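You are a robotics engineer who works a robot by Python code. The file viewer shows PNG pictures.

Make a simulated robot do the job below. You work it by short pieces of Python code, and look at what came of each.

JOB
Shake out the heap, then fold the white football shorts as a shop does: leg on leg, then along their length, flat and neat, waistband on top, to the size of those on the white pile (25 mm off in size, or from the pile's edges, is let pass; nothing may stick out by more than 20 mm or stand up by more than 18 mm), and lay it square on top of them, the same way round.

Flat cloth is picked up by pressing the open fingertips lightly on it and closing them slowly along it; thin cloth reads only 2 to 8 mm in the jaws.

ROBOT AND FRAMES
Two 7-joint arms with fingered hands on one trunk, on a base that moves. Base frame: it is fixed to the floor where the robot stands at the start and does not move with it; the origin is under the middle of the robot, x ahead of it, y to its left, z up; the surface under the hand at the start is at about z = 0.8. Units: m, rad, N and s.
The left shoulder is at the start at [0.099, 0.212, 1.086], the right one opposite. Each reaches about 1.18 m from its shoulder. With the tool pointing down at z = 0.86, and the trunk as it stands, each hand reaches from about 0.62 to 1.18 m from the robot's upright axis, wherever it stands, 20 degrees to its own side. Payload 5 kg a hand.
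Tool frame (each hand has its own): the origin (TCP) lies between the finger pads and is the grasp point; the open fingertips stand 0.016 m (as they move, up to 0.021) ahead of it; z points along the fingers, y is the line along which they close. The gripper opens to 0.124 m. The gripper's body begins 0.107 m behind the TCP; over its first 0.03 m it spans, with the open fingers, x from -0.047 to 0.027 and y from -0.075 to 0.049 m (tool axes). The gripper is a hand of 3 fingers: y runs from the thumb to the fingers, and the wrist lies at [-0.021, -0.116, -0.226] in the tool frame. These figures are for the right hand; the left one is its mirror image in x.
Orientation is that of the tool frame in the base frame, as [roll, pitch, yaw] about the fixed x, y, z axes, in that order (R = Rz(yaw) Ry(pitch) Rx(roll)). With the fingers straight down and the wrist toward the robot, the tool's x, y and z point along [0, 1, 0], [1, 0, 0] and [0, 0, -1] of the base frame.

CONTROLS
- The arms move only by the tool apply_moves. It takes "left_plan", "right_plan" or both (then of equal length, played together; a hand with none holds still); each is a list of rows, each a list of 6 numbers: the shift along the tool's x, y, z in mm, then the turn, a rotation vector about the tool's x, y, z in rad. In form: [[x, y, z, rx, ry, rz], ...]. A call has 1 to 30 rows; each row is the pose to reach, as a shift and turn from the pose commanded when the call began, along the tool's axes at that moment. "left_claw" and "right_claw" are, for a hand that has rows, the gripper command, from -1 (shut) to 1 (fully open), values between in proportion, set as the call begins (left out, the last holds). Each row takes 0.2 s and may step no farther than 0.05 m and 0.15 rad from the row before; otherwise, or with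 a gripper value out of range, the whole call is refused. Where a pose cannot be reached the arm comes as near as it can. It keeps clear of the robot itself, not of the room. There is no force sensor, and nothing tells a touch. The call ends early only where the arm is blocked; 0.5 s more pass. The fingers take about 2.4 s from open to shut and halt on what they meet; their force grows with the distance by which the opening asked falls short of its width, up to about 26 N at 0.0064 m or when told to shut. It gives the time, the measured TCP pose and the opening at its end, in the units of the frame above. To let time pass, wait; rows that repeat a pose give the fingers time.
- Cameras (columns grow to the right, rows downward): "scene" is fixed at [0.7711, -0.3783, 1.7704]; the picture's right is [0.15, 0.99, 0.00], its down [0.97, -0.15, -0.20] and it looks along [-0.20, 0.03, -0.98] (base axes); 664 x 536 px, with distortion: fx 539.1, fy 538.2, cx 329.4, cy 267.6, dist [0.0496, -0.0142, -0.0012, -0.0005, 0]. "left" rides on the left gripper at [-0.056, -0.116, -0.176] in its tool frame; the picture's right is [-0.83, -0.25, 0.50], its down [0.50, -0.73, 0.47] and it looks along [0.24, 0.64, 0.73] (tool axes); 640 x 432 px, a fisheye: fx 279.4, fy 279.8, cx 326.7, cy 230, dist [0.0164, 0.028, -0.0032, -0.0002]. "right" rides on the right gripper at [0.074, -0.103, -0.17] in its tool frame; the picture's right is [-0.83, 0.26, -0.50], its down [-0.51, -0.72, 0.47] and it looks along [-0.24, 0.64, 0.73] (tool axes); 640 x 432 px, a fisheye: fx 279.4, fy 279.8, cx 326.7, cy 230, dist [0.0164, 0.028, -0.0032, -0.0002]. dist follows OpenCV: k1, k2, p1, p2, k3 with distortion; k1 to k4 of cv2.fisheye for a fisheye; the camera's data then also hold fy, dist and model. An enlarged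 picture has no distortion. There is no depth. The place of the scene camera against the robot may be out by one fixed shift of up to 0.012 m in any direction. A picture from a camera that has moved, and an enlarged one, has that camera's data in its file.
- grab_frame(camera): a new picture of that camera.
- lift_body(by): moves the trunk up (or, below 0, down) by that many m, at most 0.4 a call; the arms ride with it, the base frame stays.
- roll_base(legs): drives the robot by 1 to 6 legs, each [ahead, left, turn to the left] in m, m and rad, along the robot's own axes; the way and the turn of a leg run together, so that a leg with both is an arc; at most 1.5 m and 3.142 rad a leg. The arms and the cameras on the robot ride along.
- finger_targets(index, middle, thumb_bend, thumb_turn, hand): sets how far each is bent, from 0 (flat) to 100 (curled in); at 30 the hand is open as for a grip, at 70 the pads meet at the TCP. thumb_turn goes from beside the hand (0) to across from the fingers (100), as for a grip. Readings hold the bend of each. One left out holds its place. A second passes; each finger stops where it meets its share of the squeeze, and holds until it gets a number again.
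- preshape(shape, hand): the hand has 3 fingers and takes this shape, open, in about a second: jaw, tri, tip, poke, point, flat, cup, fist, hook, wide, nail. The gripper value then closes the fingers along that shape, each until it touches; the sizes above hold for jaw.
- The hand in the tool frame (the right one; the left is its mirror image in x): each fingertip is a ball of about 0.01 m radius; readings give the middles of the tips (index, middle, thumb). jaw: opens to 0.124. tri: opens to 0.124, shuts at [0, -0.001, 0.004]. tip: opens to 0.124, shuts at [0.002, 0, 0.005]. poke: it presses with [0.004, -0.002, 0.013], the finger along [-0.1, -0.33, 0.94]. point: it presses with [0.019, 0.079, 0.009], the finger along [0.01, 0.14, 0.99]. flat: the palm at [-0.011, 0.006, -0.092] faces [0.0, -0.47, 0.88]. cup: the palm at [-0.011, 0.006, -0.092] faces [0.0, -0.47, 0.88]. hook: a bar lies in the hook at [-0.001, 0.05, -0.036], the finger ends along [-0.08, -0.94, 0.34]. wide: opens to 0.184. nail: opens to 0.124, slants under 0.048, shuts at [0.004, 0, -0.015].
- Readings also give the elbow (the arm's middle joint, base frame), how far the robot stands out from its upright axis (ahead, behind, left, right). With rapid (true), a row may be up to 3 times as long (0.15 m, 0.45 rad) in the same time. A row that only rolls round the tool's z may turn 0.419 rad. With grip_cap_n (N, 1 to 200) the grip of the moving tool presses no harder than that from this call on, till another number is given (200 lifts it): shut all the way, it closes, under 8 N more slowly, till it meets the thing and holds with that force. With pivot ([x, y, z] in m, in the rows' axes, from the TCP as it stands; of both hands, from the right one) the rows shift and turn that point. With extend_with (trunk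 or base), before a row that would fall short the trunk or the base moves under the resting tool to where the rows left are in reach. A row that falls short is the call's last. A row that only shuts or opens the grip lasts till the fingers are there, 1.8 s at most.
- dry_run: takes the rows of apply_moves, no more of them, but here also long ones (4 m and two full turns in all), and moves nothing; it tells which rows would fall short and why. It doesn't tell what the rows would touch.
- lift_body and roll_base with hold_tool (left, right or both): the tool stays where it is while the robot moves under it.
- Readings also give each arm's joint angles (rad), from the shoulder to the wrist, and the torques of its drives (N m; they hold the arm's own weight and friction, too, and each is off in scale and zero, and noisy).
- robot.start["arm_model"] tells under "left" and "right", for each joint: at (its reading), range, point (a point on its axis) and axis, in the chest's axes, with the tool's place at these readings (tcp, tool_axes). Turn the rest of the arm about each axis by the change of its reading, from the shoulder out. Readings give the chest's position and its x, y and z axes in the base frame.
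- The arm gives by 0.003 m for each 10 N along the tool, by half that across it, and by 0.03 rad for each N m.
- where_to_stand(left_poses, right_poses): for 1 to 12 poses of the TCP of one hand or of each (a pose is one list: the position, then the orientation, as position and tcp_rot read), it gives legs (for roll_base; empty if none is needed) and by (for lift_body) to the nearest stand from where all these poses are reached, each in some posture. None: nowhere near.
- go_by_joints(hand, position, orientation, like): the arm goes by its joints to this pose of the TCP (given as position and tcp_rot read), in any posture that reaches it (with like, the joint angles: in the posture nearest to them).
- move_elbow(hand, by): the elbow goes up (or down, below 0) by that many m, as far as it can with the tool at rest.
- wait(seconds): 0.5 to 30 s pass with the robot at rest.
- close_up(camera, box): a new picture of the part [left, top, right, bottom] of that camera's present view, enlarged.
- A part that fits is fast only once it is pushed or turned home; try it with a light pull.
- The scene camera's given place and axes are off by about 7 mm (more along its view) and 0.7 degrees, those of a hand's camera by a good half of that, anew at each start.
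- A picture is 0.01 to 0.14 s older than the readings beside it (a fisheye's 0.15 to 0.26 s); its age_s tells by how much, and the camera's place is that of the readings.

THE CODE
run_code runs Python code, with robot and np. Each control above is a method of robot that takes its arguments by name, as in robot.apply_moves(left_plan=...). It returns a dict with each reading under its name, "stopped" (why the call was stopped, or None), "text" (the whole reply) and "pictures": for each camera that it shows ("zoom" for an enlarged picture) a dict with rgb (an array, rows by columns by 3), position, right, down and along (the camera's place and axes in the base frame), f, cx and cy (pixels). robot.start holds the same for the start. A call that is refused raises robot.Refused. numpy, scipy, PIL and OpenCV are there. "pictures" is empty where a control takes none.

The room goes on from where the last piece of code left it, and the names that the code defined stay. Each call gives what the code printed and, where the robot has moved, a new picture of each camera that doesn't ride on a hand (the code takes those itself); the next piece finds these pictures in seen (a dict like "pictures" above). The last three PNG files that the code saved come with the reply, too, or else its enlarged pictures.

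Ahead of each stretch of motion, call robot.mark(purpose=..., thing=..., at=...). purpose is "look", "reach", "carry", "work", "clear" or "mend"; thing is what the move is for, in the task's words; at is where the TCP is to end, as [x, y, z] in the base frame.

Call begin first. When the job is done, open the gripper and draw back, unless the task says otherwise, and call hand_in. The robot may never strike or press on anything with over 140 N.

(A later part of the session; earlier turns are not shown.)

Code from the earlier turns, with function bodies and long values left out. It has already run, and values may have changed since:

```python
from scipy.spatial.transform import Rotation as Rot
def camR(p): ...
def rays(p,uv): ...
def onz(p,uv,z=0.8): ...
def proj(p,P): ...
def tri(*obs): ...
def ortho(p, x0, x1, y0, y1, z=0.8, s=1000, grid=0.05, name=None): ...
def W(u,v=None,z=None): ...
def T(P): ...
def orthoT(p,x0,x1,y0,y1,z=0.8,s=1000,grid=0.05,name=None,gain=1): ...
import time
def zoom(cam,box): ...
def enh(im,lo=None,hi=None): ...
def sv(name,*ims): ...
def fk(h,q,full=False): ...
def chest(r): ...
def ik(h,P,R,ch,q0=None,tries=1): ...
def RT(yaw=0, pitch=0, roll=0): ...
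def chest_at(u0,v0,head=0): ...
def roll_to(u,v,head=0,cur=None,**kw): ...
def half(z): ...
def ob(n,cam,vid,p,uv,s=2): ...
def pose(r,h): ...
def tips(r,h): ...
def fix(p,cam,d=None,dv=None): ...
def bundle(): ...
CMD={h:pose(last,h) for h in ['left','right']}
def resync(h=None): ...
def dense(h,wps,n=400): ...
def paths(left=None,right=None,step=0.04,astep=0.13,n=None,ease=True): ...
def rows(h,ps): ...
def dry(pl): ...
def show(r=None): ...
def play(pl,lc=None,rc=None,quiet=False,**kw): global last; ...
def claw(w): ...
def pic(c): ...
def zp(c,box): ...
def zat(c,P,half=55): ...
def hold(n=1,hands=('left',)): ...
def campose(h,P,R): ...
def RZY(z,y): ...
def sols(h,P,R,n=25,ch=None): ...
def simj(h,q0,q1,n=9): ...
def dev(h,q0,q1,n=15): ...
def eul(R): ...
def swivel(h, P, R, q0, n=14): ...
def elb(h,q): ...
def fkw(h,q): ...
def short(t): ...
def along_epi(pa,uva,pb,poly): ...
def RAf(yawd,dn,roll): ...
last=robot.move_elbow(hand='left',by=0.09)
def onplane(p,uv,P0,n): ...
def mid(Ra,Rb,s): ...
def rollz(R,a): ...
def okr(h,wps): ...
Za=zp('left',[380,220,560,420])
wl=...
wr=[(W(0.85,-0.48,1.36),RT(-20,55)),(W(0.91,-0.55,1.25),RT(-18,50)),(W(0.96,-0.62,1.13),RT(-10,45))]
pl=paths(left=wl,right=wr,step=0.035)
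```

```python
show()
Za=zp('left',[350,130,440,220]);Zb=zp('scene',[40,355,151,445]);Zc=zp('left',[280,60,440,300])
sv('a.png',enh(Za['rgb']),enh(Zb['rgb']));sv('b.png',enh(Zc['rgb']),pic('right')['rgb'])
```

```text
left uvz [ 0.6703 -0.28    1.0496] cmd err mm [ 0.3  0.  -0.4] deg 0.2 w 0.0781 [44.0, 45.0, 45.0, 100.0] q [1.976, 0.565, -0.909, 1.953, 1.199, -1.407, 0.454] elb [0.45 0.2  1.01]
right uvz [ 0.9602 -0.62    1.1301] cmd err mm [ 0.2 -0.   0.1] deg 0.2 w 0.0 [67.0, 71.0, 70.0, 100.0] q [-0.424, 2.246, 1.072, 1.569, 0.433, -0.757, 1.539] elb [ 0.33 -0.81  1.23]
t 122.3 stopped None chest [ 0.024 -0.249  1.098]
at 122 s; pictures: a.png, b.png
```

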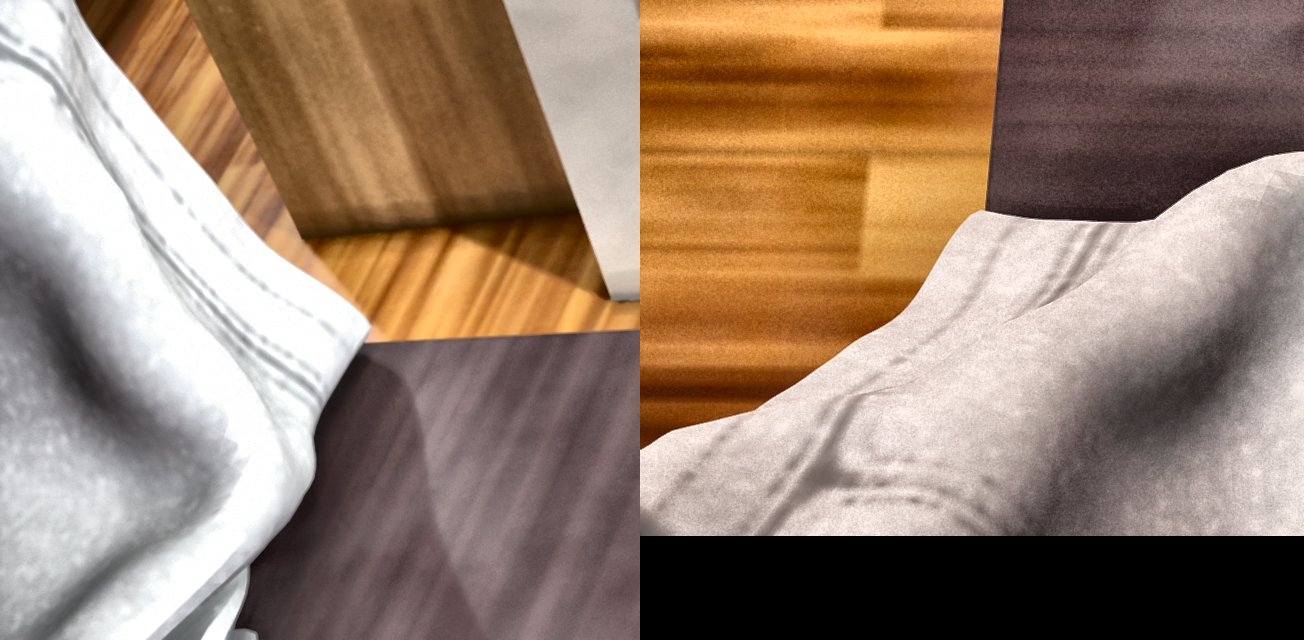

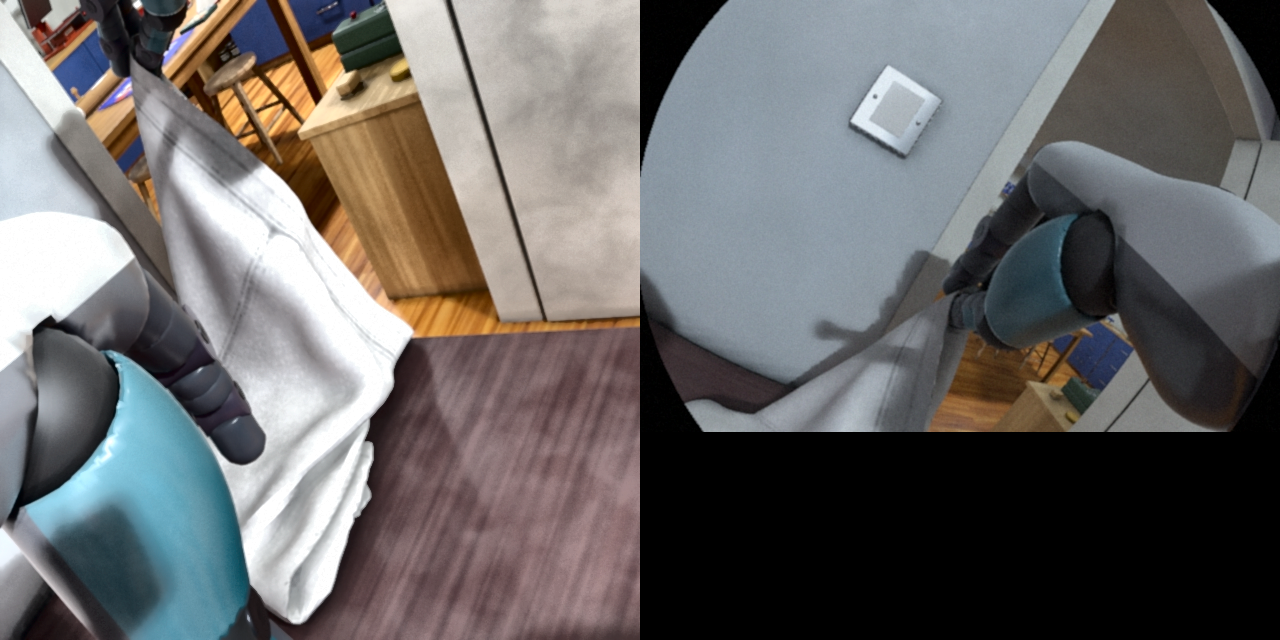

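```python
for n_,a_,b_ in [('corner',(370,328),(342,211)),('dash',(350,358),(380,219)),('dbl',(322,398),(470,222)),('T',(40,62),(190,470))]:
    X,e=tri((Za,a_),(Zb,b_));print(n_,np.round(T(X),4),np.round(e,4))
edge=[(75,0),(150,110),(262,238),(330,285),(370,328)]
for uv in [(300,255),(270,300),(215,345),(120,410)]: print(uv,along_epi(Zb,uv,Za,edge))
print('lobe',along_epi(Zb,(520,218),Za,[(322,398),(312,440),(315,470),(280,520)]),along_epi(Zb,(640,155),Za,[(312,440),(315,470),(280,520),(240,560)]))
```

```text
corner [ 0.8527 -0.6475  0.8026] [0.0009 0.0009]
dash [ 0.8558 -0.636   0.8007] [0.0004 0.0004]
dbl [ 0.8553 -0.6097  0.8058] [0.0012 0.0012]
T [ 0.906  -0.6191  0.9505] [0.0047 0.0047]
(300, 255) (array([ 0.863 , -0.6319,  0.8617]), 0.0, array([264., 240.]))
(270, 300) (array([ 0.8747, -0.6442,  0.8515]), 0.0009, array([262., 238.]))
(215, 345) (array([ 0.8891, -0.6702,  0.8228]), 0.0, array([283., 253.]))
(120, 410) (array([ 0.8989, -0.653 ,  0.9092]), 0.0, array([145., 102.]))
lobe (array([ 0.855 , -0.5966,  0.8003]), 0.0001, array([312., 439.])) (array([ 0.8371, -0.5582,  0.8157]), 0.0001, array([299., 492.]))
at 122 s; pictures: none, as the robot has not moved
```

```python
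wr=[(W(1.02,-0.60,1.02),RT(22,42))]
pl=paths(right=wr,step=0.025);print(okr('right',pl['right']))
ch=chest_at(-0.03,-0.38)
print(ik('left',W(0.875,-0.62,0.81),RT(-20,0),ch,q0=last['left_joint angles']),ik('right',*wr[0],ch,q0=last['right_joint angles']))
robot.mark(purpose='mend',thing='white football shorts (lay the waistband end flat)',at=wr[-1][0].tolist())
play(pl)
robot.mark(purpose='reach',thing='other waistband corner of the shorts',at=W(0.70,-0.41,1.05).tolist())
last=roll_to(-0.03,-0.38,0,last['robot x, y, heading'],hold_tool='right');resync();show();print(last['robot x, y, heading'])
Za=zat('left',W(0.87,-0.62,0.82),55);Zb=zp('scene',[40,355,188,475])
sv('a.png',enh(Za['rgb']),enh(Zb['rgb']))
```

```text
OK
(np.float64(1.8982203420677275e-06), array([ 1.91993827,  0.01383832, -1.21984116,  1.1660124 ,  0.74370796,
       -1.27205405,  0.73741817])) (np.float64(1.372720417591635e-06), array([-0.63748345,  2.35588828,  1.13273353,  1.405149  ,  0.35304514,
       -0.1643724 ,  1.49780952]))
left uvz [ 0.6707 -0.2801  1.0495] cmd err mm [ 0.7 -0.1 -0.5] deg 0.2 w 0.0781 [44.0, 45.0, 45.0, 100.0] q [1.976, 0.565, -0.909, 1.953, 1.199, -1.407, 0.454] elb [0.45 0.2  1.01]
right uvz [ 1.0202 -0.5996  1.0197] cmd err mm [ 0.2  0.4 -0.3] deg 0.3 w 0.0 [67.0, 71.0, 70.0, 100.0] q [-0.588, 2.332, 0.976, 1.176, 0.449, 0.119, 1.452] elb [ 0.38 -0.79  1.19]
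t 124.1 stopped None chest [ 0.025 -0.249  1.098]
left uvz [ 0.6996 -0.4128  1.0497] cmd err mm [0. 0. 0.] deg 0.0 w 0.0781 [44.0, 45.0, 45.0, 100.0] q [1.976, 0.565, -0.909, 1.953, 1.199, -1.407, 0.454] elb [0.48 0.06 1.01]
right uvz [ 1.0212 -0.5993  1.0199] cmd err mm [0. 0. 0.] deg 0.0 w 0.0 [67.0, 71.0, 70.0, 100.0] q [-0.654, 2.349, 1.162, 1.407, 0.421, -0.171, 1.41] elb [ 0.42 -0.91  1.17]
t 127.8 stopped None chest [ 0.054 -0.382  1.098]
[-0.0927, -0.374, -0.158]
at 128 s; pictures: scene, a.png
```

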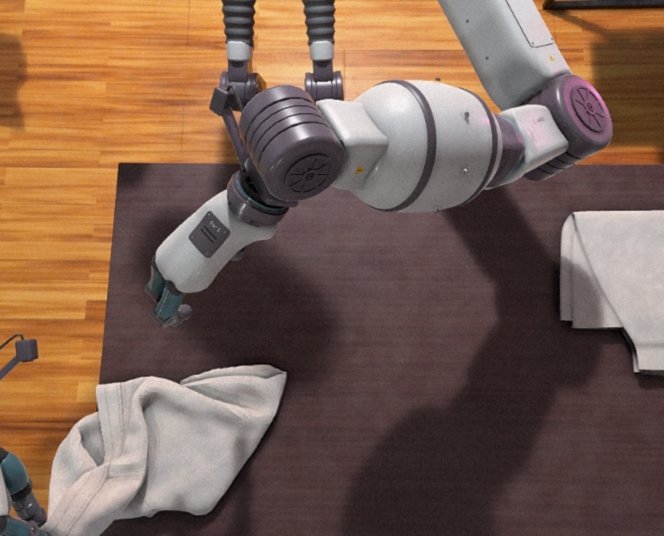

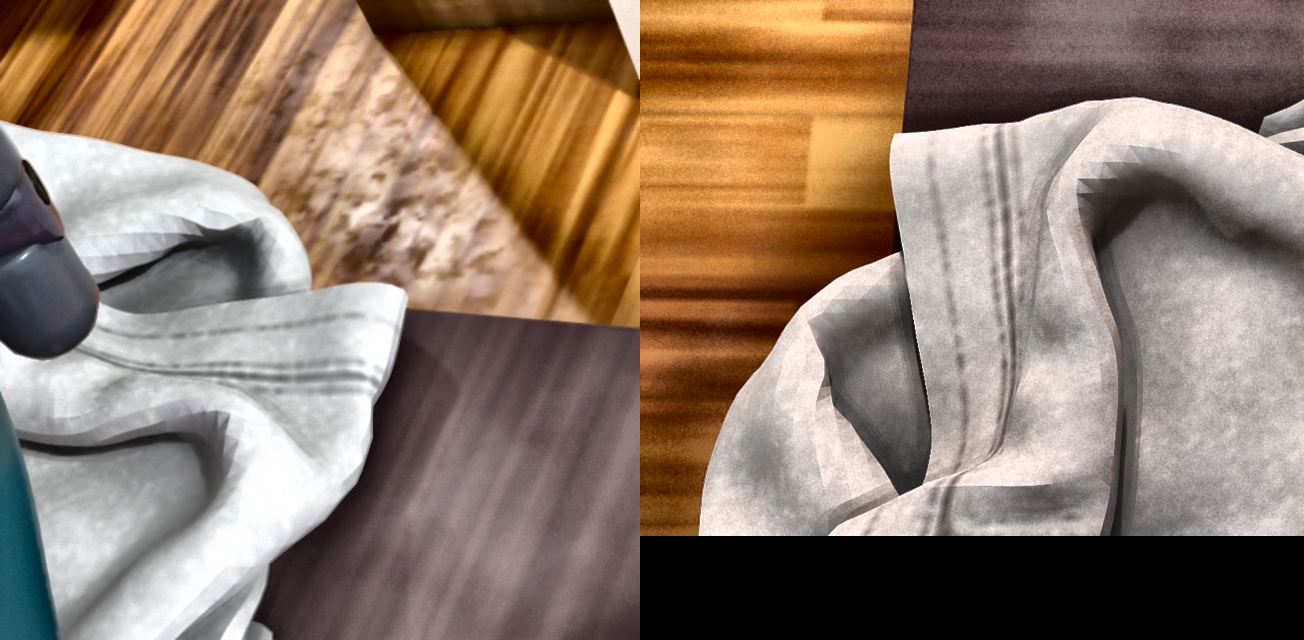

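```python
for n_,a_,b_ in [('corner',(405,291),(254,135)),('dash',(398,328),(289,132)),('dbl',(381,382),(360,126))]:
    X,e=tri((Za,a_),(Zb,b_));print(n_,np.round(T(X),4),np.round(e,4))
edge=[(400,288),(375,283),(320,288),(240,300),(140,314),(100,305)]
for uv in [(251,165),(256,210),(263,255),(275,320),(288,400)]: print(uv,along_epi(Zb,uv,Za,edge))
dbl=[(381,382),(350,377),(290,377),(210,375),(140,368),(100,358)]
for uv in [(358,170),(360,220),(365,270),(372,340)]: print('dbl',uv,along_epi(Zb,uv,Za,dbl))
legB=[(310,288),(308,255),(285,220),(255,185),(200,162)]
for uv in [(258,253),(220,268),(185,292)]: print('legB',uv,along_epi(Zb,uv,Za,legB))
sv('a.png',enh(orthoT(Zb,0.79,0.99,-0.72,-0.50,z=0.81,s=3000,grid=0.02)))
```

```text
corner [ 0.8445 -0.6464  0.8078] [0. 0.]
dash [ 0.8438 -0.6343  0.8027] [0.001 0.001]
dbl [ 0.8409 -0.609   0.8022] [0.0004 0.0004]
(251, 165) (array([ 0.8554, -0.6437,  0.8145]), 0.0, array([369., 284.]))
(256, 210) (array([ 0.8717, -0.6404,  0.8148]), 0.0001, array([328., 287.]))
(263, 255) (array([ 0.888 , -0.6363,  0.8149]), 0.0001, array([287., 293.]))
(275, 320) (array([ 0.9112, -0.6297,  0.8155]), 0.0002, array([230., 301.]))
(288, 400) (array([ 0.9394, -0.6222,  0.816 ]), 0.0002, array([164., 311.]))
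dbl (358, 170) (array([ 0.8573, -0.6064,  0.8066]), 0.0, array([333., 377.]))
dbl (360, 220) (array([ 0.8756, -0.6045,  0.8059]), 0.0001, array([290., 377.]))
dbl (365, 270) (array([ 0.8934, -0.5989,  0.8117]), 0.0001, array([238., 376.]))
dbl (372, 340) (array([ 0.9175, -0.5908,  0.8215]), 0.0001, array([167., 371.]))
legB (258, 253) (array([ 0.8872, -0.6444,  0.8052]), 0.0021, array([310., 288.]))
legB (220, 268) (array([ 0.8936, -0.6572,  0.8028]), 0.0001, array([309., 270.]))
legB (185, 292) (array([ 0.9024, -0.669 ,  0.804 ]), 0.0, array([301., 244.]))
at 128 s; pictures: a.png
```

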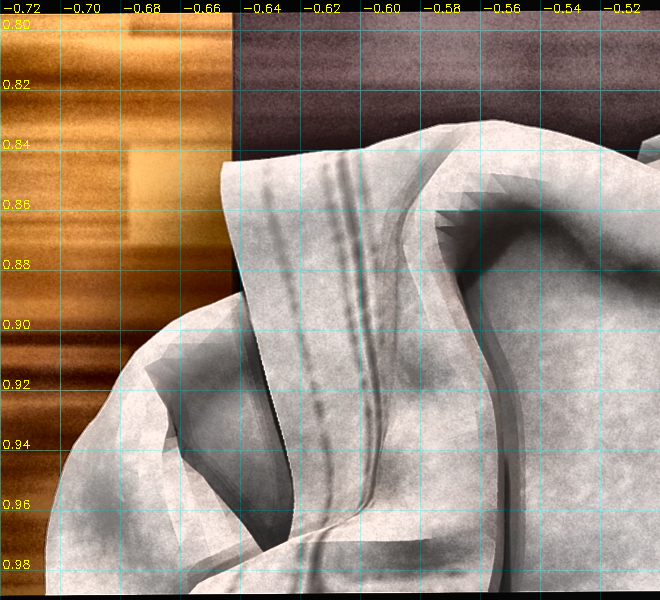

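```python
GA=W(0.855,-0.620,0.811);RGA=RT(-12,0)
wl=[(W(0.80,-0.55,0.97),RT(-25,3)),(GA+[0,0,0.05],RGA)]
wr=[(CMD['right'][0],RT(42,42)),(CMD['right'][0],RT(50,42))]
pl=paths(left=wl,right=wr,step=0.04);dry(pl)
t=robot.dry_run(left_plan=rows('left',pl['left']+[(GA,RGA)]),right_plan=rows('right',pl['right']+[pl['right'][-1]]))['text'];print(t)
q=np.array(last['left_joint angles'])
for P,R in pl['left']+[(GA,RGA)]:
    e,q=ik('left',P,R,chest(last),q0=q)
print(e,np.round(q,2),elb('left',q))
def camwr(h,P,R):
    sx=1 if h=='right' else -1
    cam=np.array([0.074,-0.103,-0.17]) if h=='right' else np.array([-0.056,-0.116,-0.176])
    return P+R@cam,P+R@np.array([-0.021*sx,-0.116,-0.226]),P+R@np.array([-0.021*sx,-0.149,-0.27])
for a,b in zip(pl['left']+[(GA,RGA)],pl['right']+[pl['right'][-1]]):
    print(round(min(np.linalg.norm(x-y) for x in camwr('left',*a) for y in camwr('right',*b)),3),end=' ')
```

```text
10 rows: every row is in reach
left fingertips at the last pose, as now bent (base frame): [[0.787, -0.775, 0.857], [0.795, -0.752, 0.857], [0.696, -0.731, 0.859]]
right fingertips at the last pose, as now bent (base frame): [[0.912, -0.742, 1.02], [0.926, -0.763, 1.021], [0.908, -0.758, 1.01]]
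every row is in reach
left fingertips at the last pose, as now bent (base frame): [[0.787, -0.775, 0.807], [0.795, -0.752, 0.807], [0.696, -0.731, 0.809]]
right fingertips at the last pose, as now bent (base frame): [[0.912, -0.742, 1.02], [0.926, -0.763, 1.021], [0.908, -0.758, 1.01]]
1.1120066965725149e-07 [ 1.92  0.02 -1.25  1.24  0.69 -1.37  0.93] [ 0.53 -0.19  0.96]
0.361 0.333 0.302 0.268 0.236 0.204 0.174 0.15 0.135 0.128 0.152
at 128 s; pictures: scene
```

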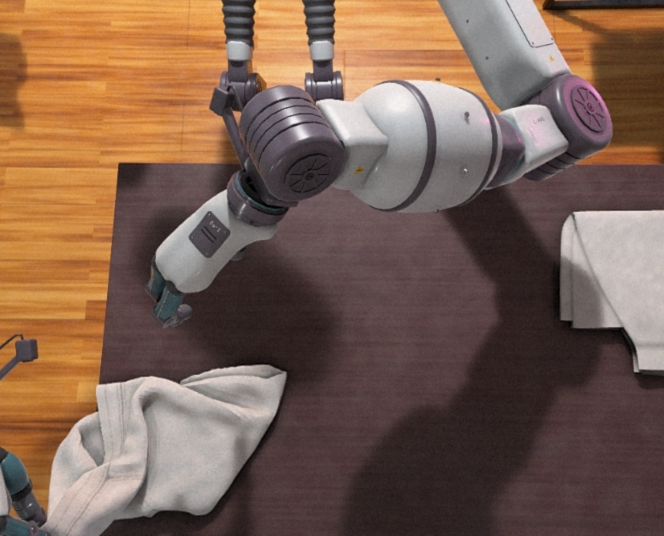

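```python
robot.mark(purpose='reach',thing='other waistband corner of the shorts',at=(GA+[0,0,0.05]).tolist())
play(pl,lc=claw(0.046))
Za=zat('left',GA,70);sv('a.png',enh(Za['rgb']),pic('left')['rgb'])
print(last['left_fingertips'],last['left_joint torques'])
print(proj(Za,W([[0.8445,-0.6464,0.8078],[0.8409,-0.609,0.8022]])))
```

```text
left uvz [ 0.8551 -0.6208  0.8606] cmd err mm [ 0.1 -0.8 -0.4] deg 0.2 w 0.0459 [55.0, 55.0, 55.0, 100.0] q [1.969, 0.012, -1.213, 1.248, 0.716, -1.419, 0.909] elb [ 0.54 -0.2   0.99]
right uvz [ 1.0213 -0.5995  1.0197] cmd err mm [ 0.  -0.2 -0.2] deg 0.1 w 0.0 [68.0, 71.0, 70.0, 100.0] q [-0.625, 2.484, 0.942, 1.012, 0.415, 0.628, 1.47] elb [ 0.45 -0.86  1.19]
t 130.9 stopped None chest [ 0.053 -0.383  1.098]
[[-0.0092, 0.0319, 0.0048], [0.0156, 0.0339, 0.0052], [0.0004, -0.0334, 0.0031]] [45.81, -3.9, 17.83, 7.62, -1.36, 0.91, -0.17]
[[422.68746675 258.28170229]
 [308.12723609 382.918628  ]]
at 131 s; pictures: scene, a.png
```

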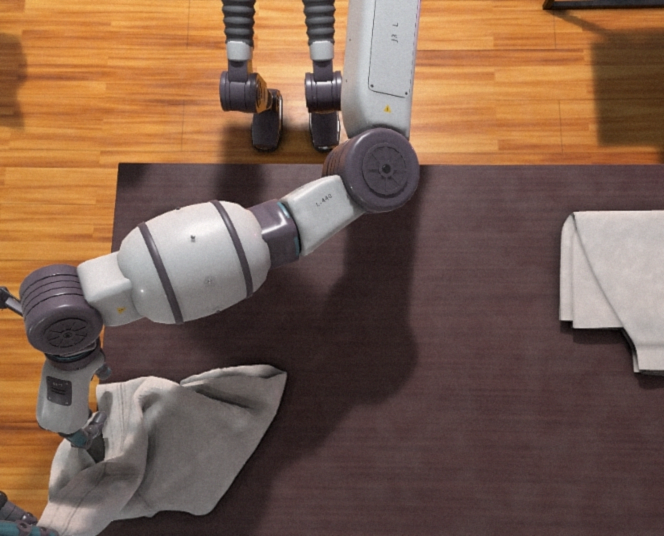

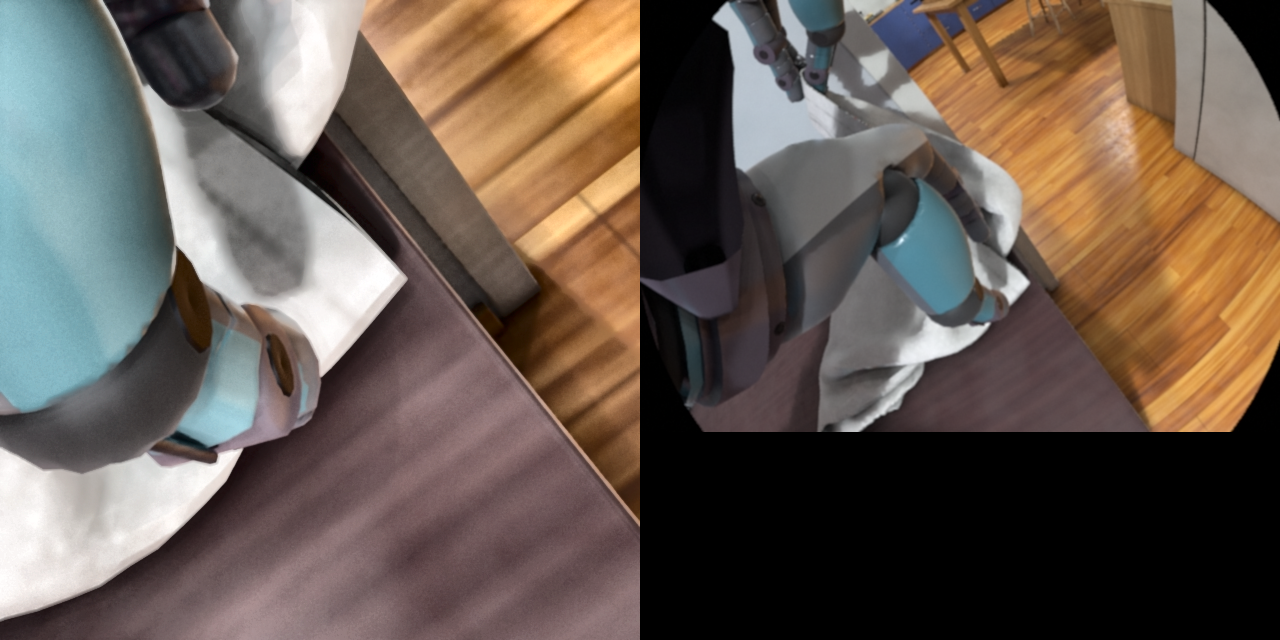

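```python
print(np.round(T(onz(Za,[(405,280),(325,375)],0.805)),4),np.round(T(onz(Za,[(300,172),(207,108)],0.813)),4),np.round(T(onz(Za,[(298,166)],0.803)),4))
GA=W(0.853,-0.612,0.815)
robot.mark(purpose='reach',thing='other waistband corner of the shorts',at=(GA-[0,0,0.006]).tolist())
def tq(h): print(last[h+'_joint torques'],last[h+'_fingertips'],last[h+'_bend'],np.round(T(pose(last,h)[0]),4))
play(paths(left=[(GA,RGA)],step=0.015),quiet=True);tq('left')
play({'left':[(GA-[0,0,0.003],RGA),(GA-[0,0,0.006],RGA)]},quiet=True);tq('left')
Za=zat('left',GA,70);sv('a.png',enh(Za['rgb']))
```

```text
[[ 0.8444 -0.6403  0.805 ]
 [ 0.8386 -0.6136  0.805 ]] [[ 0.8783 -0.6369  0.813 ]
 [ 0.911  -0.628   0.813 ]] [[ 0.8866 -0.6368  0.803 ]]
[42.02, -4.48, 16.09, 7.52, -1.22, 0.69, -0.12] [[-0.0092, 0.0319, 0.0048], [0.0164, 0.0333, 0.0044], [0.0004, -0.0334, 0.0031]] [55.0, 55.0, 55.0, 100.0] [ 0.8535 -0.6125  0.8167]
[36.34, -4.47, 12.53, 6.47, -0.04, -0.19, -0.12] [[-0.0092, 0.0319, 0.0048], [0.0153, 0.0318, 0.0055], [0.0004, -0.0334, 0.0031]] [55.0, 56.0, 54.0, 100.0] [ 0.8534 -0.6123  0.8153]
at 133 s; pictures: scene, a.png
```

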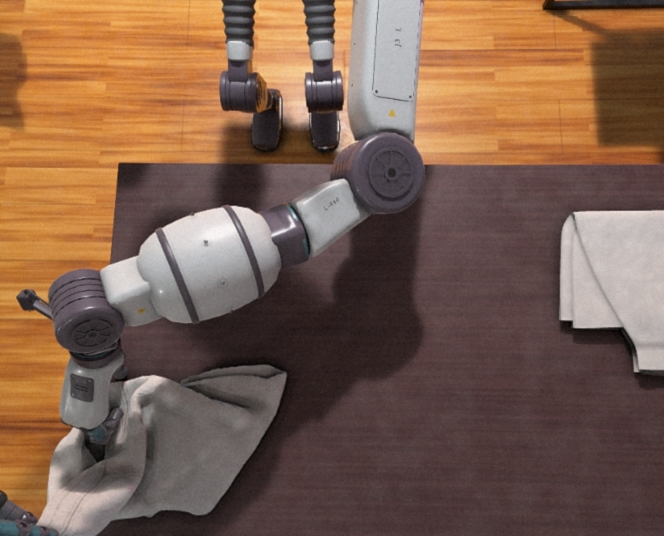

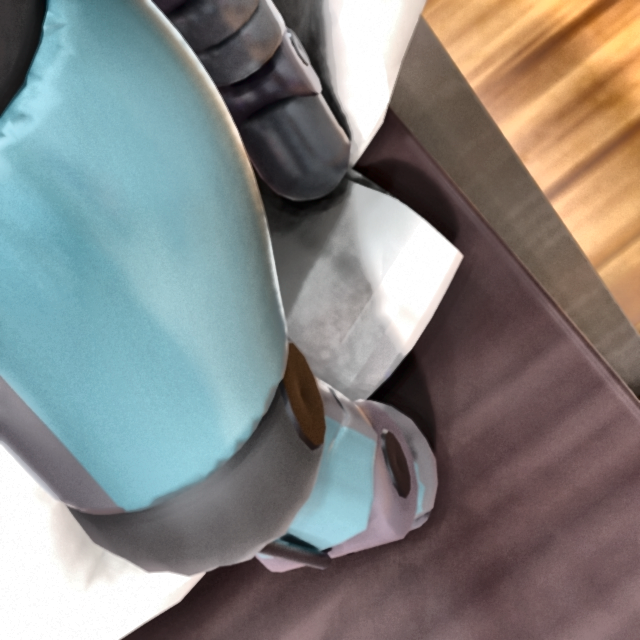

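```python
Pq=GA-[0,0,0.003]
play({'left':[(Pq,RGA)]*7},lc=-1,quiet=True);tq('left');print(last['left_gripper_width'])
Za=zat('left',GA,70);sv('a.png',enh(Za['rgb']))
```

```text
[41.85, -5.72, 15.77, 7.2, -0.76, 0.34, -0.17] [[-0.009, 0.0074, 0.0058], [0.0147, 0.0107, 0.0052], [0.0012, -0.0137, 0.0044]] [69.0, 70.0, 70.0, 100.0] [ 0.8536 -0.6126  0.8143]
0.0
at 136 s; pictures: scene, a.png
```

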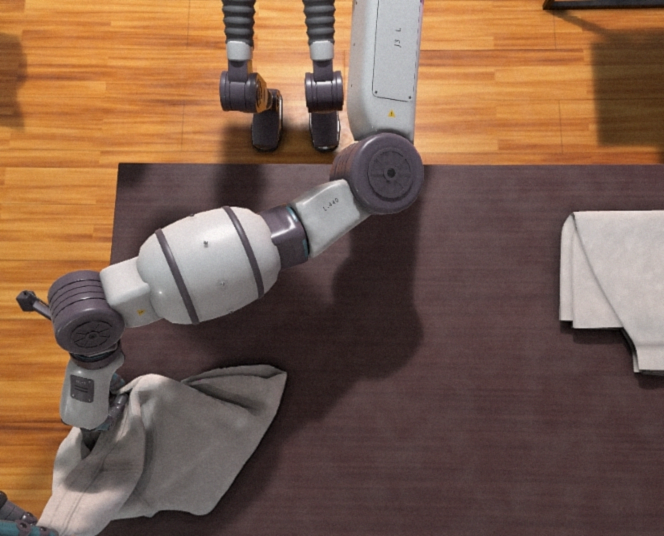

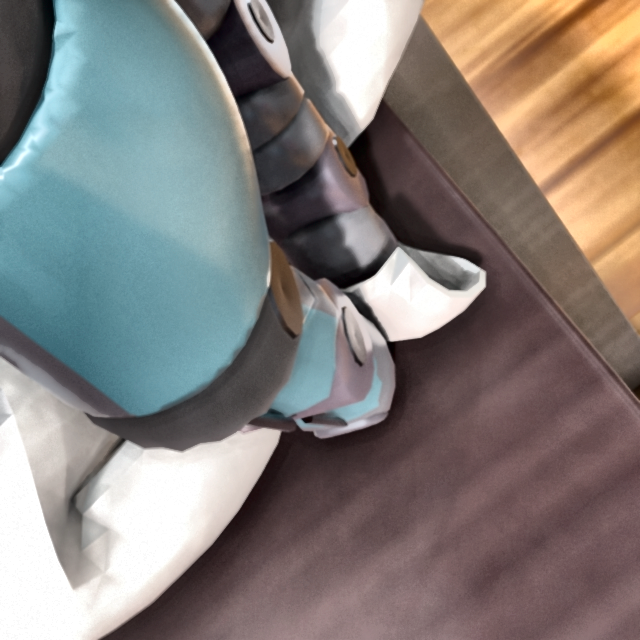

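```python
def RLc(al,be):
    a,b=np.radians(al),np.radians(be);n=np.array([np.cos(a),0,np.sin(a)]);mv=np.array([0,-1.,0])
    return RZY(mv*np.cos(b)-n*np.sin(b),n*np.cos(b)+mv*np.sin(b))
def RRc(al,ga):
    return RT(0,al)@Rot.from_euler('y',ga,degrees=True).as_matrix()
print(np.round(T(RRc(40,20).T),2),np.round(T(RLc(45,25).T),2))
RLh=RLc(45,20);RRh=RRc(40,15)
wl=[(W(0.85,-0.60,0.87),RT(-18,3)),(W(0.84,-0.46,1.02),mid(RGA,RLh,0.45)),(W(0.82,-0.27,1.22),mid(RGA,RLh,0.85)),(W(0.82,-0.16,1.37),RLh)]
Rr0=CMD['right'][1]
wr=[(W(1.01,-0.60,1.06),Rr0),(W(0.95,-0.60,1.17),mid(Rr0,RRh,0.3)),(W(0.87,-0.52,1.30),mid(Rr0,RRh,0.7)),(W(0.82,-0.47,1.37),RRh)]
pl=paths(left=wl,right=wr,step=0.04);dry(pl)
print([round(float(np.linalg.norm(a[0]-b[0])),3) for a,b in zip(pl['left'],pl['right'])])
print([round(float(min(np.linalg.norm(x-y) for x in camwr('left',*a) for y in camwr('right',*b))),2) for a,b in zip(pl['left'],pl['right'])])
ll=[(W(1.0,-0.14,1.27),RLc(45,20)),(W(0.78,-0.14,1.0),RLc(65,30)),(W(0.56,-0.14,0.83),RLc(85,50))]
lr=[(W(1.0,-0.475,1.27),RRc(50,20)),(W(0.78,-0.475,1.0),RRc(50,20)),(W(0.56,-0.475,0.83),RRc(40,20))]
print(robot.dry_run(left_plan=rows('left',pl['left']+ll),right_plan=rows('right',pl['right']+lr))['text'])
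```

```text
[[-0.22  0.94  0.26]
 [ 0.77 -0.    0.64]
 [ 0.6   0.34 -0.72]] [[ 0.71  0.   -0.71]
 [ 0.64 -0.42  0.64]
 [-0.3  -0.91 -0.3 ]]
22 rows: every row is in reach
left fingertips at the last pose, as now bent (base frame): [[0.779, -0.297, 1.38], [0.796, -0.3, 1.363], [0.774, -0.288, 1.359]]
right fingertips at the last pose, as now bent (base frame): [[0.742, -0.585, 1.372], [0.74, -0.61, 1.367], [0.73, -0.593, 1.36]]
[0.26, 0.252, 0.244, 0.236, 0.229, 0.225, 0.226, 0.23, 0.236, 0.241, 0.246, 0.251, 0.255, 0.259, 0.263, 0.27, 0.276, 0.283, 0.29, 0.297, 0.304, 0.31]
[0.16, 0.16, 0.17, 0.18, 0.2, 0.23, 0.26, 0.3, 0.34, 0.36, 0.39, 0.41, 0.43, 0.44, 0.46, 0.47, 0.48, 0.49, 0.49, 0.5, 0.5, 0.51]
left hand would fall short: row 23, 24 (row 23: the arm is stretched; short by 0.072 m and 0.0 rad; another posture of the arm reaches the last pose; with extend_with the robot looks for a place from which the rows are in reach)
right hand would fall short: row 25 (row 25: joint 4 at its end (1 is at the shoulder); short by 0.077 m and 0.052 rad; the last pose is in reach with the trunk moved by 0.05 m; with extend_with the robot looks for a place from which the rows are in reach)
left fingertips at the last pose, as now bent (base frame): [[0.52, -0.236, 0.831], [0.544, -0.24, 0.829], [0.531, -0.221, 0.817]]
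right fingertips at the last pose, as now bent (base frame): [[0.484, -0.548, 0.832], [0.483, -0.573, 0.826], [0.472, -0.556, 0.82]]
at 136 s; pictures: scene
```

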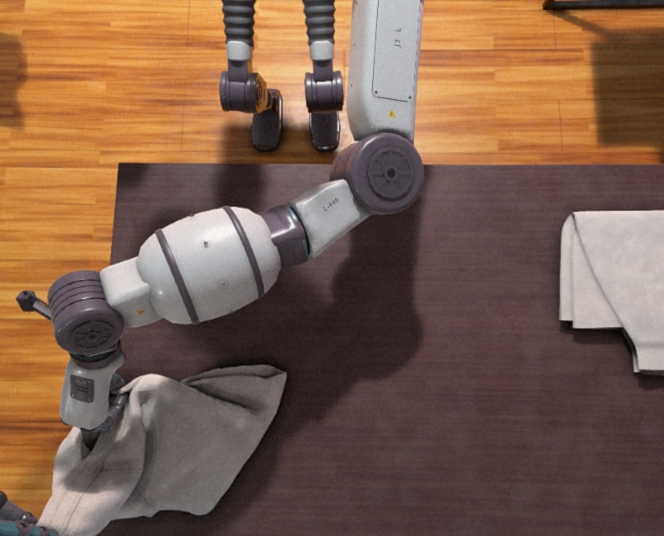

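```python
robot.mark(purpose='work',thing='white football shorts (lift by both waistband corners)',at=wl[-1][0].tolist())
k=6
play({h:pl[h][:k] for h in pl});rest={h:pl[h][k:] for h in pl};tq('left')
sv('a.png',pic('left')['rgb'],enh(zat('left',CMD['left'][0],80)['rgb']))
```

```text
left uvz [ 0.8443 -0.5328  0.9562] cmd err mm [-0.6  0.1  1.3] deg 0.0 w 0.0 [68.0, 71.0, 70.0, 100.0] q [1.899, 0.304, -1.007, 1.541, 0.942, -1.197, 0.744] elb [ 0.52 -0.06  0.97]
right uvz [ 0.9774 -0.6009  1.1231] cmd err mm [-1.   0.3  0.4] deg 0.2 w 0.0 [68.0, 71.0, 70.0, 100.0] q [-0.37, 2.402, 0.834, 1.269, 0.412, 0.419, 1.611] elb [ 0.4  -0.9   1.27]
t 137.3 stopped None chest [ 0.053 -0.382  1.098]
[43.67, -2.72, 18.59, 7.42, -0.96, 1.64, -0.17] [[-0.0065, 0.0079, 0.0053], [0.015, 0.0059, 0.0037], [0.0016, -0.0113, 0.0044]] [68.0, 71.0, 70.0, 100.0] [ 0.8443 -0.5328  0.9562]
at 138 s; pictures: scene, a.png
```

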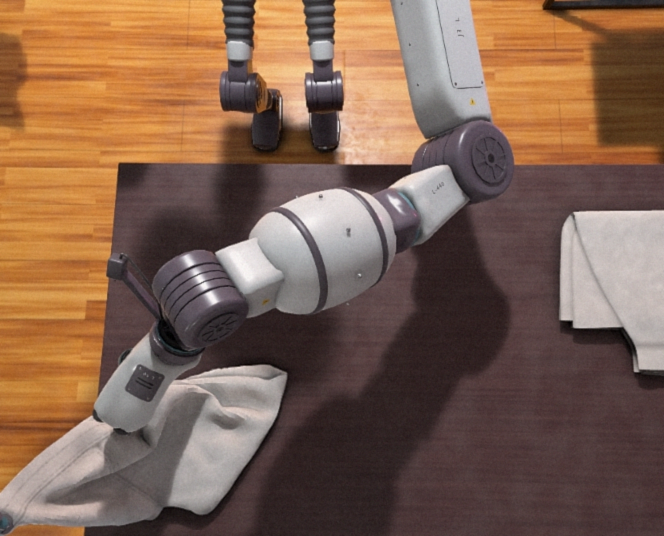

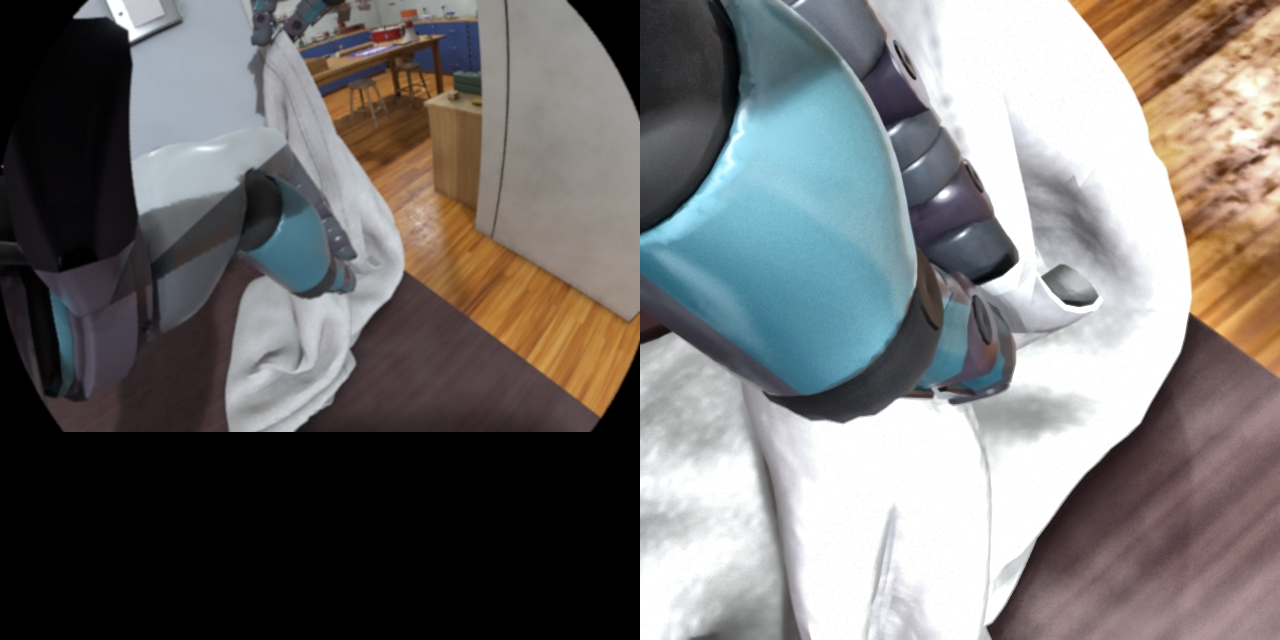

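```python
play(rest);tq('left');tq('right');time.sleep(1)
sv('a.png',pic('left')['rgb'],pic('right')['rgb'])
```

```text
left uvz [ 0.82   -0.16    1.3704] cmd err mm [-0.   0.   0.4] deg 0.3 w 0.0 [69.0, 71.0, 70.0, 100.0] q [1.997, 0.504, -0.248, 1.075, 2.117, -1.319, 0.037] elb [0.49 0.05 1.03]
right uvz [ 0.8198 -0.4697  1.3702] cmd err mm [-0.2  0.3  0.2] deg 0.2 w 0.0 [68.0, 71.0, 70.0, 100.0] q [0.18, 2.524, 0.864, 1.751, 1.176, -0.611, 1.503] elb [ 0.27 -0.85  1.44]
t 142.3 stopped None chest [ 0.053 -0.383  1.098]
[44.01, 2.77, 8.75, 11.72, 0.76, 1.71, -0.08] [[-0.0079, 0.0066, 0.0059], [0.015, 0.0059, 0.0037], [0.0016, -0.0113, 0.0044]] [69.0, 71.0, 70.0, 100.0] [ 0.82   -0.16    1.3704]
[29.99, 8.2, 13.35, -15.45, -0.95, 0.33, 0.46] [[0.0109, 0.0062, 0.0065], [-0.015, 0.0041, 0.0041], [0.0003, -0.0102, 0.0051]] [68.0, 71.0, 70.0, 100.0] [ 0.8198 -0.4697  1.3702]
at 144 s; pictures: scene, a.png
```

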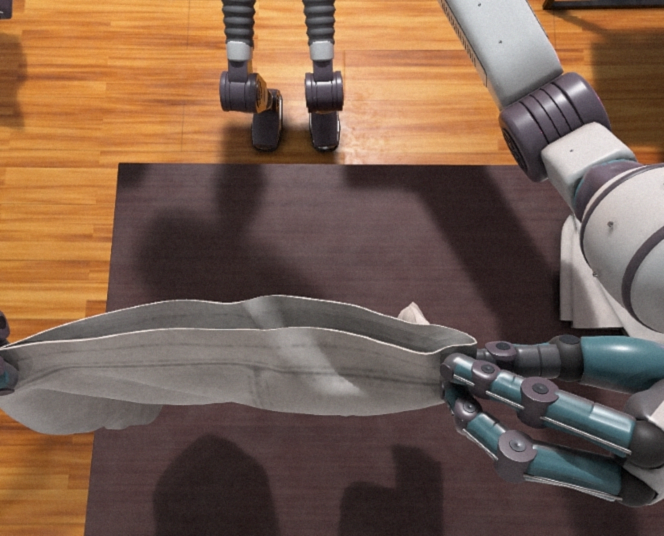

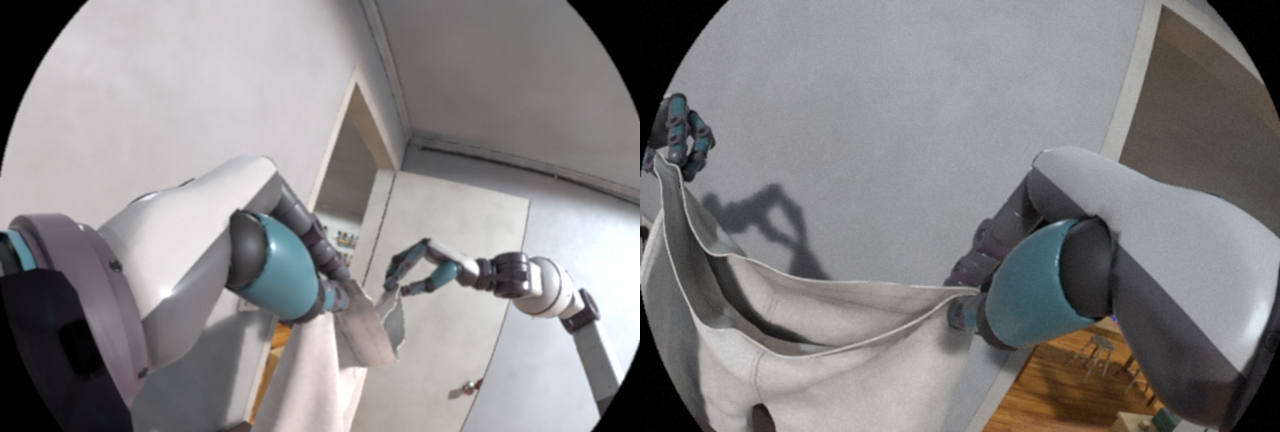

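```python
Za=zp('scene',[380,290,520,430]);Zb=zp('right',[0,130,360,432]);Zc=zp('left',[280,240,440,400]);Zd=zp('scene',[150,260,400,440])
sv('a.png',enh(Za['rgb']),enh(Zc['rgb']));sv('b.png',enh(Zb['rgb']),enh(Zd['rgb']))
Rn=pic('right');Sn=pic('scene')
print(along_epi(Sn,(240,301),Rn,[(22,240),(45,310),(85,328),(130,347),(180,355),(240,335),(310,298)]))
print(along_epi(Sn,(240,331),Rn,[(45,185),(55,230),(75,252),(110,258),(150,275),(220,286),(310,288)]))
```

```text
(array([ 0.7639, -0.3288,  1.2851]), 0.0002, array([105., 337.]))
(array([ 0.7934, -0.3198,  1.3335]), 0.0002, array([125., 264.]))
at 149 s; pictures: a.png, b.png
```

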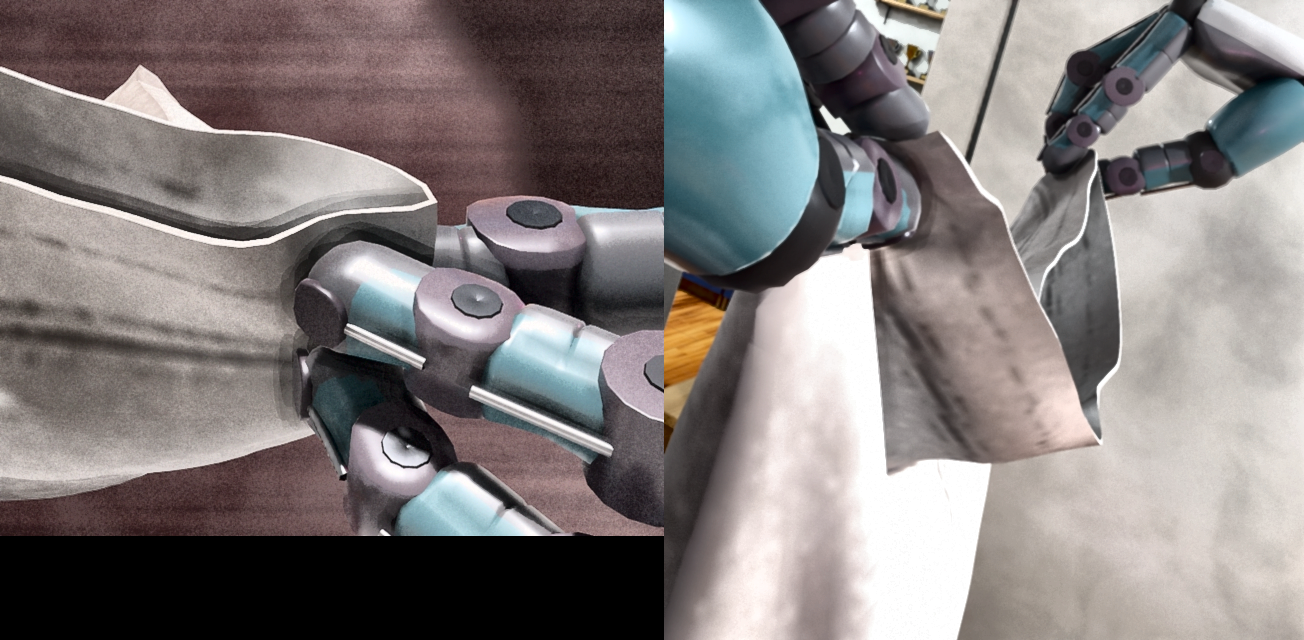

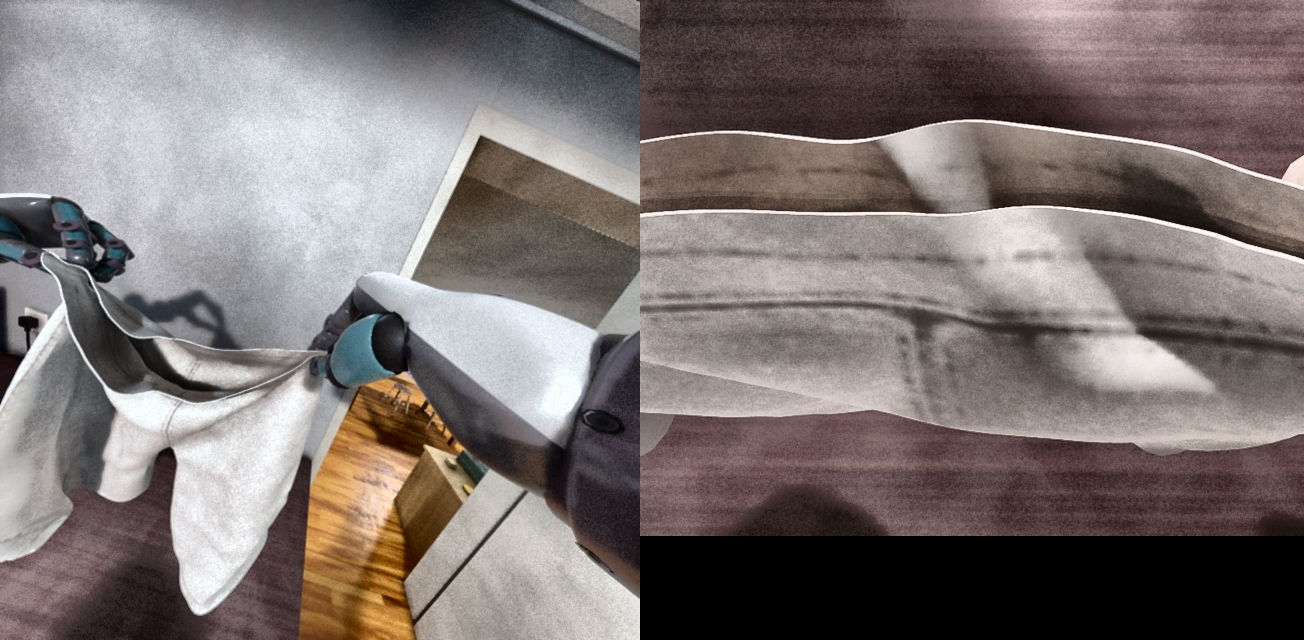

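```python
robot.mark(purpose='work',thing='white football shorts (stretch the waistband)',at=W(0.82,-0.142,1.37).tolist())
pl=paths(left=[(W(0.82,-0.142,1.37),RLh)],right=[(W(0.82,-0.48,1.37),RRh)],n=3)
play(pl);tq('left');tq('right')
Rn=pic('right');Sn=pic('scene');Zb=zp('right',[0,140,330,400])
sv('a.png',enh(Zb['rgb']),enh(zp('left',[280,240,440,400])['rgb']))
```

```text
left uvz [ 0.821  -0.1435  1.3691] cmd err mm [ 1.  -1.5 -0.9] deg 0.3 w 0.0 [69.0, 71.0, 70.0, 100.0] q [2.0, 0.515, -0.241, 1.051, 2.128, -1.344, 0.023] elb [0.49 0.06 1.04]
right uvz [ 0.8204 -0.4793  1.3695] cmd err mm [ 0.4  0.7 -0.5] deg 0.2 w 0.0 [68.0, 71.0, 70.0, 100.0] q [0.113, 2.466, 0.963, 1.754, 1.159, -0.672, 1.442] elb [ 0.28 -0.87  1.42]
t 150.2 stopped None chest [ 0.054 -0.383  1.098]
[44.39, 4.89, 9.92, 10.9, 0.87, 1.56, -0.11] [[-0.0079, 0.0066, 0.0059], [0.0161, 0.006, 0.0036], [0.0016, -0.0113, 0.0044]] [69.0, 71.0, 70.0, 100.0] [ 0.821  -0.1435  1.3691]
[30.92, 7.83, 13.83, -15.57, -1.18, -0.13, 0.29] [[0.0091, 0.0072, 0.0053], [-0.015, 0.0041, 0.0041], [0.0003, -0.0102, 0.0051]] [68.0, 71.0, 70.0, 100.0] [ 0.8204 -0.4793  1.3695]
at 151 s; pictures: scene, a.png
```

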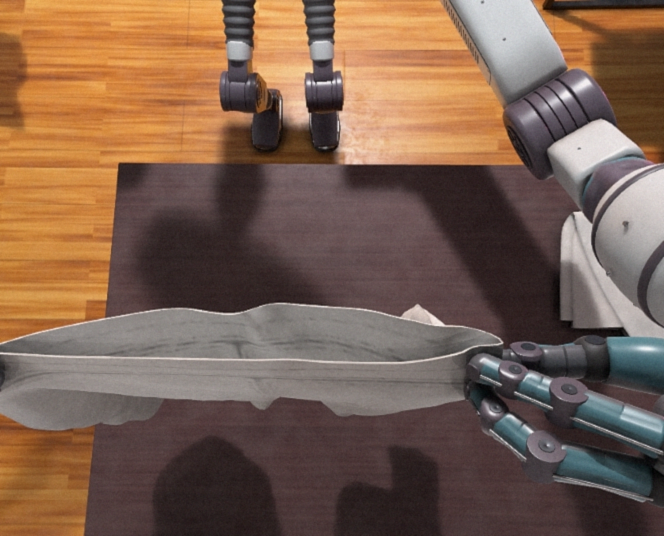

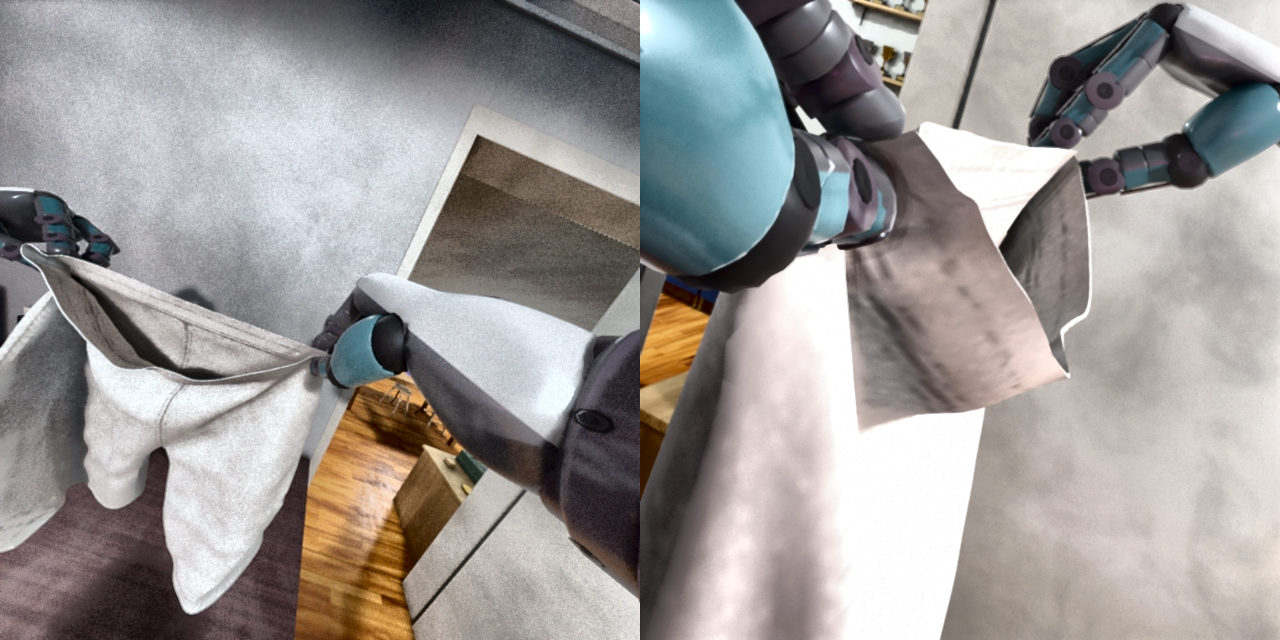

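```python
VL,VR=-0.138,-0.472
def both_ok(l,r,**kw): 
    t=robot.dry_run(left_plan=rows('left',l),right_plan=rows('right',r))['text'];return '\n'.join(x[:230] for x in t.split('\n') if 'fingertips' not in x)
for u0,al,ga,aL,bL in [(1.0,55,25,25,0),(0.99,60,25,20,-10),(0.97,55,20,25,0),(1.0,65,30,15,-10)]:
    ll=[(W(u0,VL,1.31),RLc(aL,bL)),(W(0.88,VL,1.18),RLc(40,10)),(W(0.75,VL,1.04),RLc(60,25)),(W(0.63,VL,0.92),RLc(75,40))]
    lr=[(W(u0,VR,1.31),RRc(al,ga)),(W(0.88,VR,1.18),RRc(50,20)),(W(0.75,VR,1.04),RRc(45,20)),(W(0.63,VR,0.92),RRc(45,20))]
    print(u0,al,ga,aL,bL,both_ok(ll,lr))
sh=[(0.0,0.05),(0.0,0.05),(0.04,-0.04),(0.04,-0.04),(0,0.05),(0,0.05),(0.04,-0.04),(0.04,-0.04),(0.02,0)]
print(both_ok([(W(0.82+a,VL-0.004,1.37+b),RLh) for a,b in sh],[(W(0.82+a,VR,1.37+b),RRh) for a,b in sh]))
```

```text
1.0 55 25 25 0 right hand would fall short: row 4 (row 4: joint 4 at its end (1 is at the shoulder); short by 0.011 m and 0.0 rad; the last pose is in reach with the trunk moved by 0.05 m; with extend_with the robot looks for a place from which 
0.99 60 25 20 -10 right hand would fall short: row 4 (row 4: joint 4 at its end (1 is at the shoulder); short by 0.011 m and 0.0 rad; the last pose is in reach with the trunk moved by 0.05 m; with extend_with the robot looks for a place from which 
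0.97 55 20 25 0 right hand would fall short: row 4 (row 4: joint 4 at its end (1 is at the shoulder); short by 0.011 m and 0.0 rad; the last pose is in reach with the trunk moved by 0.05 m; with extend_with the robot looks for a place from which 
1.0 65 30 15 -10 right hand would fall short: row 4 (row 4: joint 4 at its end (1 is at the shoulder); short by 0.011 m and 0.0 rad; the last pose is in reach with the trunk moved by 0.05 m; with extend_with the robot looks for a place from which 
every row is in reach
at 155 s; pictures: scene
```

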